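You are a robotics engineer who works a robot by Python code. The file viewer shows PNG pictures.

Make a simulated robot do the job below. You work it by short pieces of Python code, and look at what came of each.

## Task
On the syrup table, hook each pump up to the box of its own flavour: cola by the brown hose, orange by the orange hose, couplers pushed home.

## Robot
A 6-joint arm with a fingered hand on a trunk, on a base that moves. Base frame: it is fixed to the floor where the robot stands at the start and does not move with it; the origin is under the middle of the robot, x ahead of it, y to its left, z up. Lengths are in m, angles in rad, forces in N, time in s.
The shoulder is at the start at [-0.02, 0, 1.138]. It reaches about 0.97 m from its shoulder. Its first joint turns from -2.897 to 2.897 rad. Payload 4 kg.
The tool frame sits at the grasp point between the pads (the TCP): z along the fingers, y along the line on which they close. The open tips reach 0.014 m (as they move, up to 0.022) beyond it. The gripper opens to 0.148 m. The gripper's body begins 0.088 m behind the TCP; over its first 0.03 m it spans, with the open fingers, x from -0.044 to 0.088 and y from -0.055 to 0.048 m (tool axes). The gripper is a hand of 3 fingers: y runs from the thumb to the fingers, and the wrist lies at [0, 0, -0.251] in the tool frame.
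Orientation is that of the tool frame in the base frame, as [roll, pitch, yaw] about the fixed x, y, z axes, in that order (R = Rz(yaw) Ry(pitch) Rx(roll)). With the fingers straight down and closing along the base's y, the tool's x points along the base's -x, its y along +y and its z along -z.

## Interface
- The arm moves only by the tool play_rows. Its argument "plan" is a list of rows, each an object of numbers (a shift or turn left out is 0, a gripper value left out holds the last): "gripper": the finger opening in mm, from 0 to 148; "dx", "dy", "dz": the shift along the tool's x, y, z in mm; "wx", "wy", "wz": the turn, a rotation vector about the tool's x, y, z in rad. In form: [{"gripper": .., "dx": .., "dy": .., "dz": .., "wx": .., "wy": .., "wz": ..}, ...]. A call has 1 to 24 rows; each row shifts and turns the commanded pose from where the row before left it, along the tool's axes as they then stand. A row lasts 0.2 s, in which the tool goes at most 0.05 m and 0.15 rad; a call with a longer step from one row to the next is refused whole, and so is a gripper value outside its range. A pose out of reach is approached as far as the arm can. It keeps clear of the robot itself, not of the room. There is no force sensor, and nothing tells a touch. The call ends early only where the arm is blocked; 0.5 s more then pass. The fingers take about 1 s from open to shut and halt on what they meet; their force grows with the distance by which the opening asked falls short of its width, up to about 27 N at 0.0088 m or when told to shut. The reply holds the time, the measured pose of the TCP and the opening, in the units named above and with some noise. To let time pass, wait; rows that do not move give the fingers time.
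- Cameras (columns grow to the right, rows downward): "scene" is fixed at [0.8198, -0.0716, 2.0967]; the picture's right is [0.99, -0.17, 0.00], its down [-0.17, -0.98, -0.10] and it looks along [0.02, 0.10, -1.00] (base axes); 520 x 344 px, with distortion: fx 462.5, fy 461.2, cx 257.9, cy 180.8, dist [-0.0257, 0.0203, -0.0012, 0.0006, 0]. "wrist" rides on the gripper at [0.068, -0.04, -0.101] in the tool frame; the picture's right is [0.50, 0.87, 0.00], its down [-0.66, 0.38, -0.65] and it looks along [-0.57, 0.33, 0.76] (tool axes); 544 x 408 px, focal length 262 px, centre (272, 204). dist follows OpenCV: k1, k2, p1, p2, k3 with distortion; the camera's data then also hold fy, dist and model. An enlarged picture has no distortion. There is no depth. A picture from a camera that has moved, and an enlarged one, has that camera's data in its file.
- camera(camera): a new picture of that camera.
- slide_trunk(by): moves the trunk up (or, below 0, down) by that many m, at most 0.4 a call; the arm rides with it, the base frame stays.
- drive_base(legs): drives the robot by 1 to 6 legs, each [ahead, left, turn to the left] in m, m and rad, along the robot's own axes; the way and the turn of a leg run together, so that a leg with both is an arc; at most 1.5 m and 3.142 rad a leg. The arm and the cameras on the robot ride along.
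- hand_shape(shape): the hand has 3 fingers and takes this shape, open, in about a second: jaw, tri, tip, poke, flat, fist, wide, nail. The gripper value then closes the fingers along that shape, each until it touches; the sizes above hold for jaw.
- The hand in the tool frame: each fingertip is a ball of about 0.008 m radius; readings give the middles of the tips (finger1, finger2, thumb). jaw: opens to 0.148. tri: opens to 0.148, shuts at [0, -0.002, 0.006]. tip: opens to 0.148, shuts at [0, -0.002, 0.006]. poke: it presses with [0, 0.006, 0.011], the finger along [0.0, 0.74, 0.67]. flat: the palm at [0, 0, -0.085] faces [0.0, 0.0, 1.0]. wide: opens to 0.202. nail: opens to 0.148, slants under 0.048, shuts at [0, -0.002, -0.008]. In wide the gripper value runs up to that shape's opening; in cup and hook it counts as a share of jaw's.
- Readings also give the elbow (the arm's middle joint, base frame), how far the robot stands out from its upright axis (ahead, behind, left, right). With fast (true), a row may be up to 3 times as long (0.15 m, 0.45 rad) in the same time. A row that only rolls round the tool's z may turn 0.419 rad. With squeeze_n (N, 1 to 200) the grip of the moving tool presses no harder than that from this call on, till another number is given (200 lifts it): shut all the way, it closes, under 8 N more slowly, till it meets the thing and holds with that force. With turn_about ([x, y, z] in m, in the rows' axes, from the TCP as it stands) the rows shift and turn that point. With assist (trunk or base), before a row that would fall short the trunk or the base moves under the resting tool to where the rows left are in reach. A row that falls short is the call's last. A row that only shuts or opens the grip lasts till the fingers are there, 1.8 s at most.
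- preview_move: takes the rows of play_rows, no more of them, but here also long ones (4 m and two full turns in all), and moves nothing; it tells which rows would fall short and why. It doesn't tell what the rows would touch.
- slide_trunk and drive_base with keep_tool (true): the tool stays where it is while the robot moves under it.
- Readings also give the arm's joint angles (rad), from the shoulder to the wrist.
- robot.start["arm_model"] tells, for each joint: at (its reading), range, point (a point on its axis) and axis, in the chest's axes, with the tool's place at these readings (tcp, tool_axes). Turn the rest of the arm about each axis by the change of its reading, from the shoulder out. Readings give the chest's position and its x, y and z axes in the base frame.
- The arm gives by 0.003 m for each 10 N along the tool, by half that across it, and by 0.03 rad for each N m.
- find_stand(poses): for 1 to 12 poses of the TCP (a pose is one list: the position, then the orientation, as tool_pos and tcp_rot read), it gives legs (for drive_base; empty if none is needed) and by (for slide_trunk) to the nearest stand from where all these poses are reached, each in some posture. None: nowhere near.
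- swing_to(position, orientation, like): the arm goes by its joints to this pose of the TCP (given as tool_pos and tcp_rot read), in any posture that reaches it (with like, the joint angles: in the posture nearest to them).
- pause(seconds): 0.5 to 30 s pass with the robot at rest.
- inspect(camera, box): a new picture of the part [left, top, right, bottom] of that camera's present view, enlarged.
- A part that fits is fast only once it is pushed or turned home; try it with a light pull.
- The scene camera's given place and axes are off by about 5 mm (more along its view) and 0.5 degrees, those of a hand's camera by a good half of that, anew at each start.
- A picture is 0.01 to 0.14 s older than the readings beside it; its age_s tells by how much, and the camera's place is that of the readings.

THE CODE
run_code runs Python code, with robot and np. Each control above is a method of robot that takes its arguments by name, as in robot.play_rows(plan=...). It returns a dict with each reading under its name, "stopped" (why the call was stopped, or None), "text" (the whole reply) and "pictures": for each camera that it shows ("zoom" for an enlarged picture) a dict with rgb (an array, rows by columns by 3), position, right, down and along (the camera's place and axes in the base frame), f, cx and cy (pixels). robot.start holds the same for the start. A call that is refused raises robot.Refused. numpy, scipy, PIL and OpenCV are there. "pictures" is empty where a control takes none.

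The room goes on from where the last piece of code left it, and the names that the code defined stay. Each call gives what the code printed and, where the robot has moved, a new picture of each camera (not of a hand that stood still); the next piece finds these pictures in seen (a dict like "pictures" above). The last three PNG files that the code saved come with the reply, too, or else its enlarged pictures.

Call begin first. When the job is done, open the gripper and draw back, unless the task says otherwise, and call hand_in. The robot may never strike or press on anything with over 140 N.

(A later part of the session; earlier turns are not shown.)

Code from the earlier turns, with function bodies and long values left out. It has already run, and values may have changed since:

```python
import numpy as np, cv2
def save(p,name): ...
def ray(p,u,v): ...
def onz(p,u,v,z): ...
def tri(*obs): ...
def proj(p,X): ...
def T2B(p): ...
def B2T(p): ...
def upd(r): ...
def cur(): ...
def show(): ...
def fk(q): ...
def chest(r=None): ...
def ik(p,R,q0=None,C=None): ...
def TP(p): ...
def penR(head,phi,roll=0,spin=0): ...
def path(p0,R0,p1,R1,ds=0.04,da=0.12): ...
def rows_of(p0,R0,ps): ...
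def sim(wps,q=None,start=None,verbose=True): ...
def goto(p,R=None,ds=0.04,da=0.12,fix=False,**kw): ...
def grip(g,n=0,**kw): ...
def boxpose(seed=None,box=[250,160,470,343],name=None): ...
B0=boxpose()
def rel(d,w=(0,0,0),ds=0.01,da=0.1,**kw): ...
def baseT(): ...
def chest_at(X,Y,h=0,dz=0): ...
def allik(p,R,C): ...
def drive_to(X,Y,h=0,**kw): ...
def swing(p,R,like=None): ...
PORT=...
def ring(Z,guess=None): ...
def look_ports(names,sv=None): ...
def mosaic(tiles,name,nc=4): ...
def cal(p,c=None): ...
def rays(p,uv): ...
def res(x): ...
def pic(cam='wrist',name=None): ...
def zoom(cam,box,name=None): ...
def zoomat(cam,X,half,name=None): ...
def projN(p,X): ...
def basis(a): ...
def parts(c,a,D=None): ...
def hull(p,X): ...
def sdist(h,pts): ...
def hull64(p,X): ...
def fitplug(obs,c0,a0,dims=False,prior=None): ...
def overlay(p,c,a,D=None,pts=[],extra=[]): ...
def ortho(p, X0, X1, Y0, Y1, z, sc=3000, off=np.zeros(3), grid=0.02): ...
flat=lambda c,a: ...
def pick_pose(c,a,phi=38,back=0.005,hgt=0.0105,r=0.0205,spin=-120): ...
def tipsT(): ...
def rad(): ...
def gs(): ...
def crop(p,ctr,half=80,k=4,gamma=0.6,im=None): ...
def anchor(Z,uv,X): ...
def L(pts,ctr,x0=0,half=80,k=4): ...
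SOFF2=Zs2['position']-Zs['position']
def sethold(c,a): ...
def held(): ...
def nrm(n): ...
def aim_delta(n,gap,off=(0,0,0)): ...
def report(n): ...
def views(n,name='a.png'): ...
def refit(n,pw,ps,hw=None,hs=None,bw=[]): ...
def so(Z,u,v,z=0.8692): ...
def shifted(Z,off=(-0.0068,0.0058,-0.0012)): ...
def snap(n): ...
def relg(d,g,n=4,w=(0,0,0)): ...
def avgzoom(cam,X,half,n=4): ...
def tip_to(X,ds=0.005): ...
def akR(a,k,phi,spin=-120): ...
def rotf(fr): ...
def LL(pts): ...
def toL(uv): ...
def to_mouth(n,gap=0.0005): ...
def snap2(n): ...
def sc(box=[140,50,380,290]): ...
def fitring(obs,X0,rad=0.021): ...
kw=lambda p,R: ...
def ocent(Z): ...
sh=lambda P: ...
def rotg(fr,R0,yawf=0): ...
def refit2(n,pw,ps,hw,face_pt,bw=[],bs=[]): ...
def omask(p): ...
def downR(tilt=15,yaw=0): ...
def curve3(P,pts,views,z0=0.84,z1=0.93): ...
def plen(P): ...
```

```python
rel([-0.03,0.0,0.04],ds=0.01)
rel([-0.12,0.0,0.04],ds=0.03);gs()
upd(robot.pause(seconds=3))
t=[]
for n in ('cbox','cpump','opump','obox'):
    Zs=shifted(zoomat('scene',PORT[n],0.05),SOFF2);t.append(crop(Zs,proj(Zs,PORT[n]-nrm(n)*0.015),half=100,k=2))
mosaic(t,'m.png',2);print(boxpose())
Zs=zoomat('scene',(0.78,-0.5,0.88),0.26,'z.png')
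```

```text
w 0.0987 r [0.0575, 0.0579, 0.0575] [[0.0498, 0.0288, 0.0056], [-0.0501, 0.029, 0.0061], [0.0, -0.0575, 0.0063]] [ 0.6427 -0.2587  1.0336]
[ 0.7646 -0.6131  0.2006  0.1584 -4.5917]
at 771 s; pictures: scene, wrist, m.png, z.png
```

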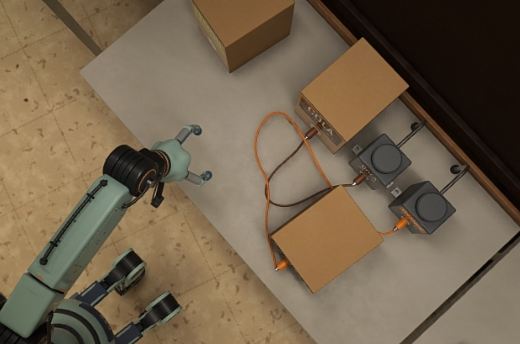

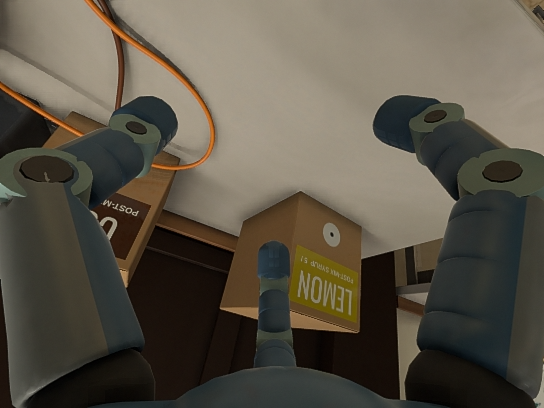

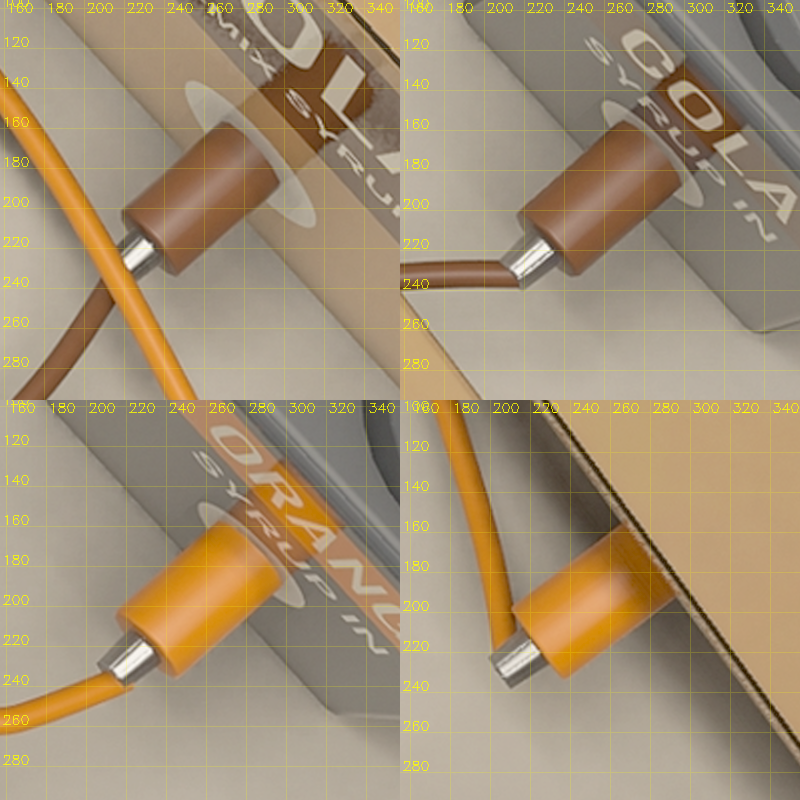

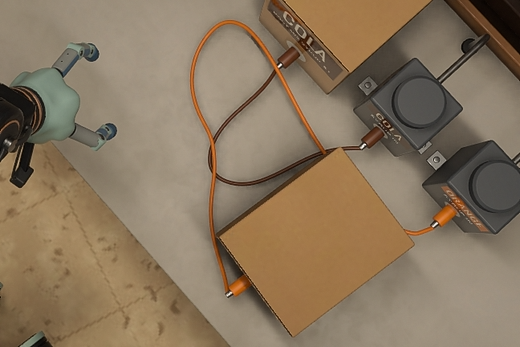

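```python
r=drive_to(-0.18,-0.38);print(r['stopped'])
r=upd(robot.slide_trunk(by=0.12));print(r['stopped'])
grip(140,3)
upd(robot.pause(seconds=8));gs()
S1=pic('scene');a=np.asarray(robot.start['pictures']['scene']['rgb']).astype(np.uint8);b=np.asarray(S1['rgb']).astype(np.uint8)
bl=((a.astype(int)+b)//2).astype(np.uint8)
d=np.clip(np.abs(a.astype(int)-b)*3,0,255).astype(np.uint8)
mosaic([a,b,bl,d],'cmp.png',2)
t=[]
for n in ('cbox','cpump','opump','obox'):
    Zs=shifted(zoomat('scene',PORT[n],0.05),SOFF2);t.append(crop(Zs,proj(Zs,PORT[n]-nrm(n)*0.015),half=100,k=2))
mosaic(t,'m.png',2);print(boxpose(),B0)
```

```text
base [-0.1764 -0.3801  0.0072]
None
None
w 0.1401 r [0.0783, 0.0785, 0.078] [[0.0682, 0.0385, 0.0059], [-0.0682, 0.0389, 0.0061], [0.0008, -0.078, 0.0056]] [ 0.3992 -0.2578  1.155 ]
[ 0.7647 -0.6131  0.2007  0.1582 -4.6837] [ 0.7634 -0.604   0.1952  0.1576  0.5614]
at 785 s; pictures: scene, wrist, cmp.png, m.png
```

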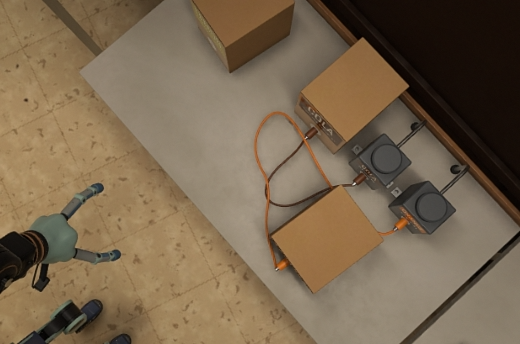

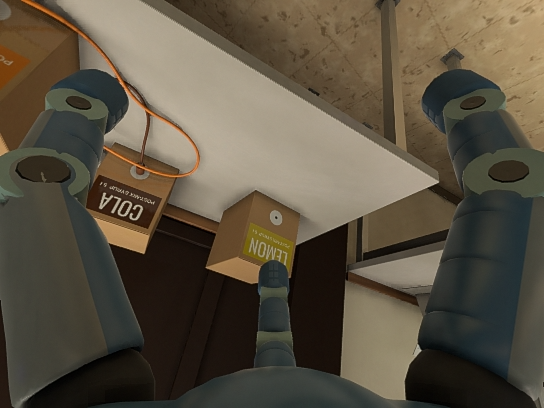

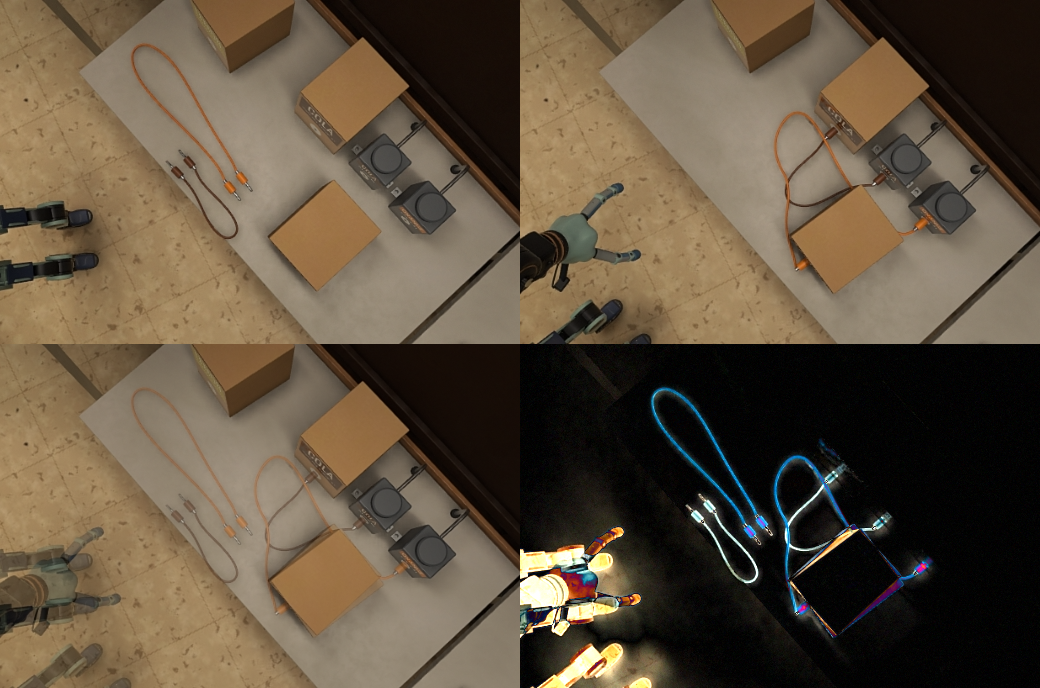

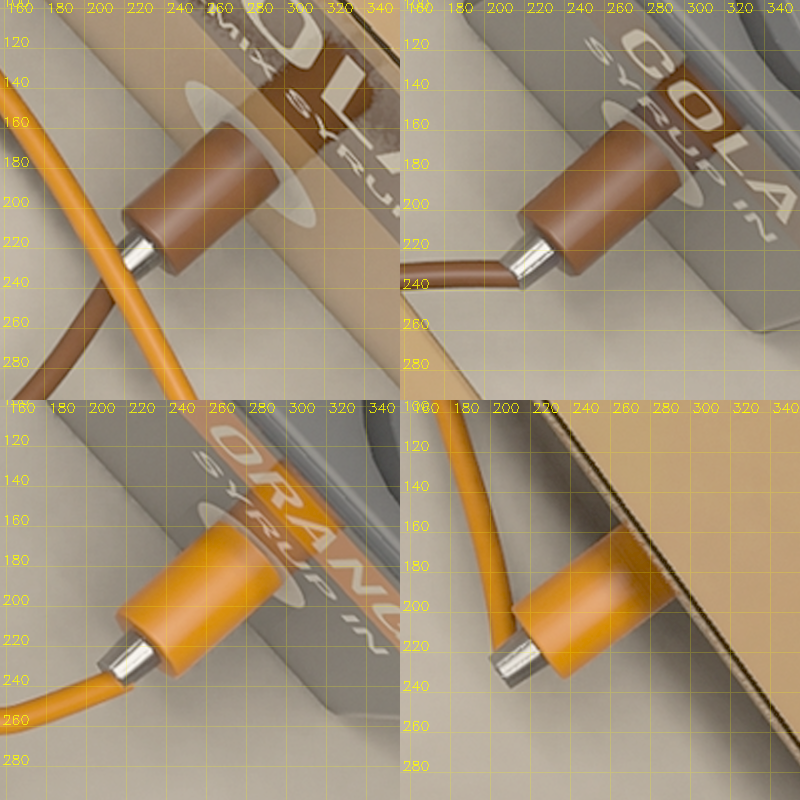

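Request:
hand_in()

```text
Handed in.
```

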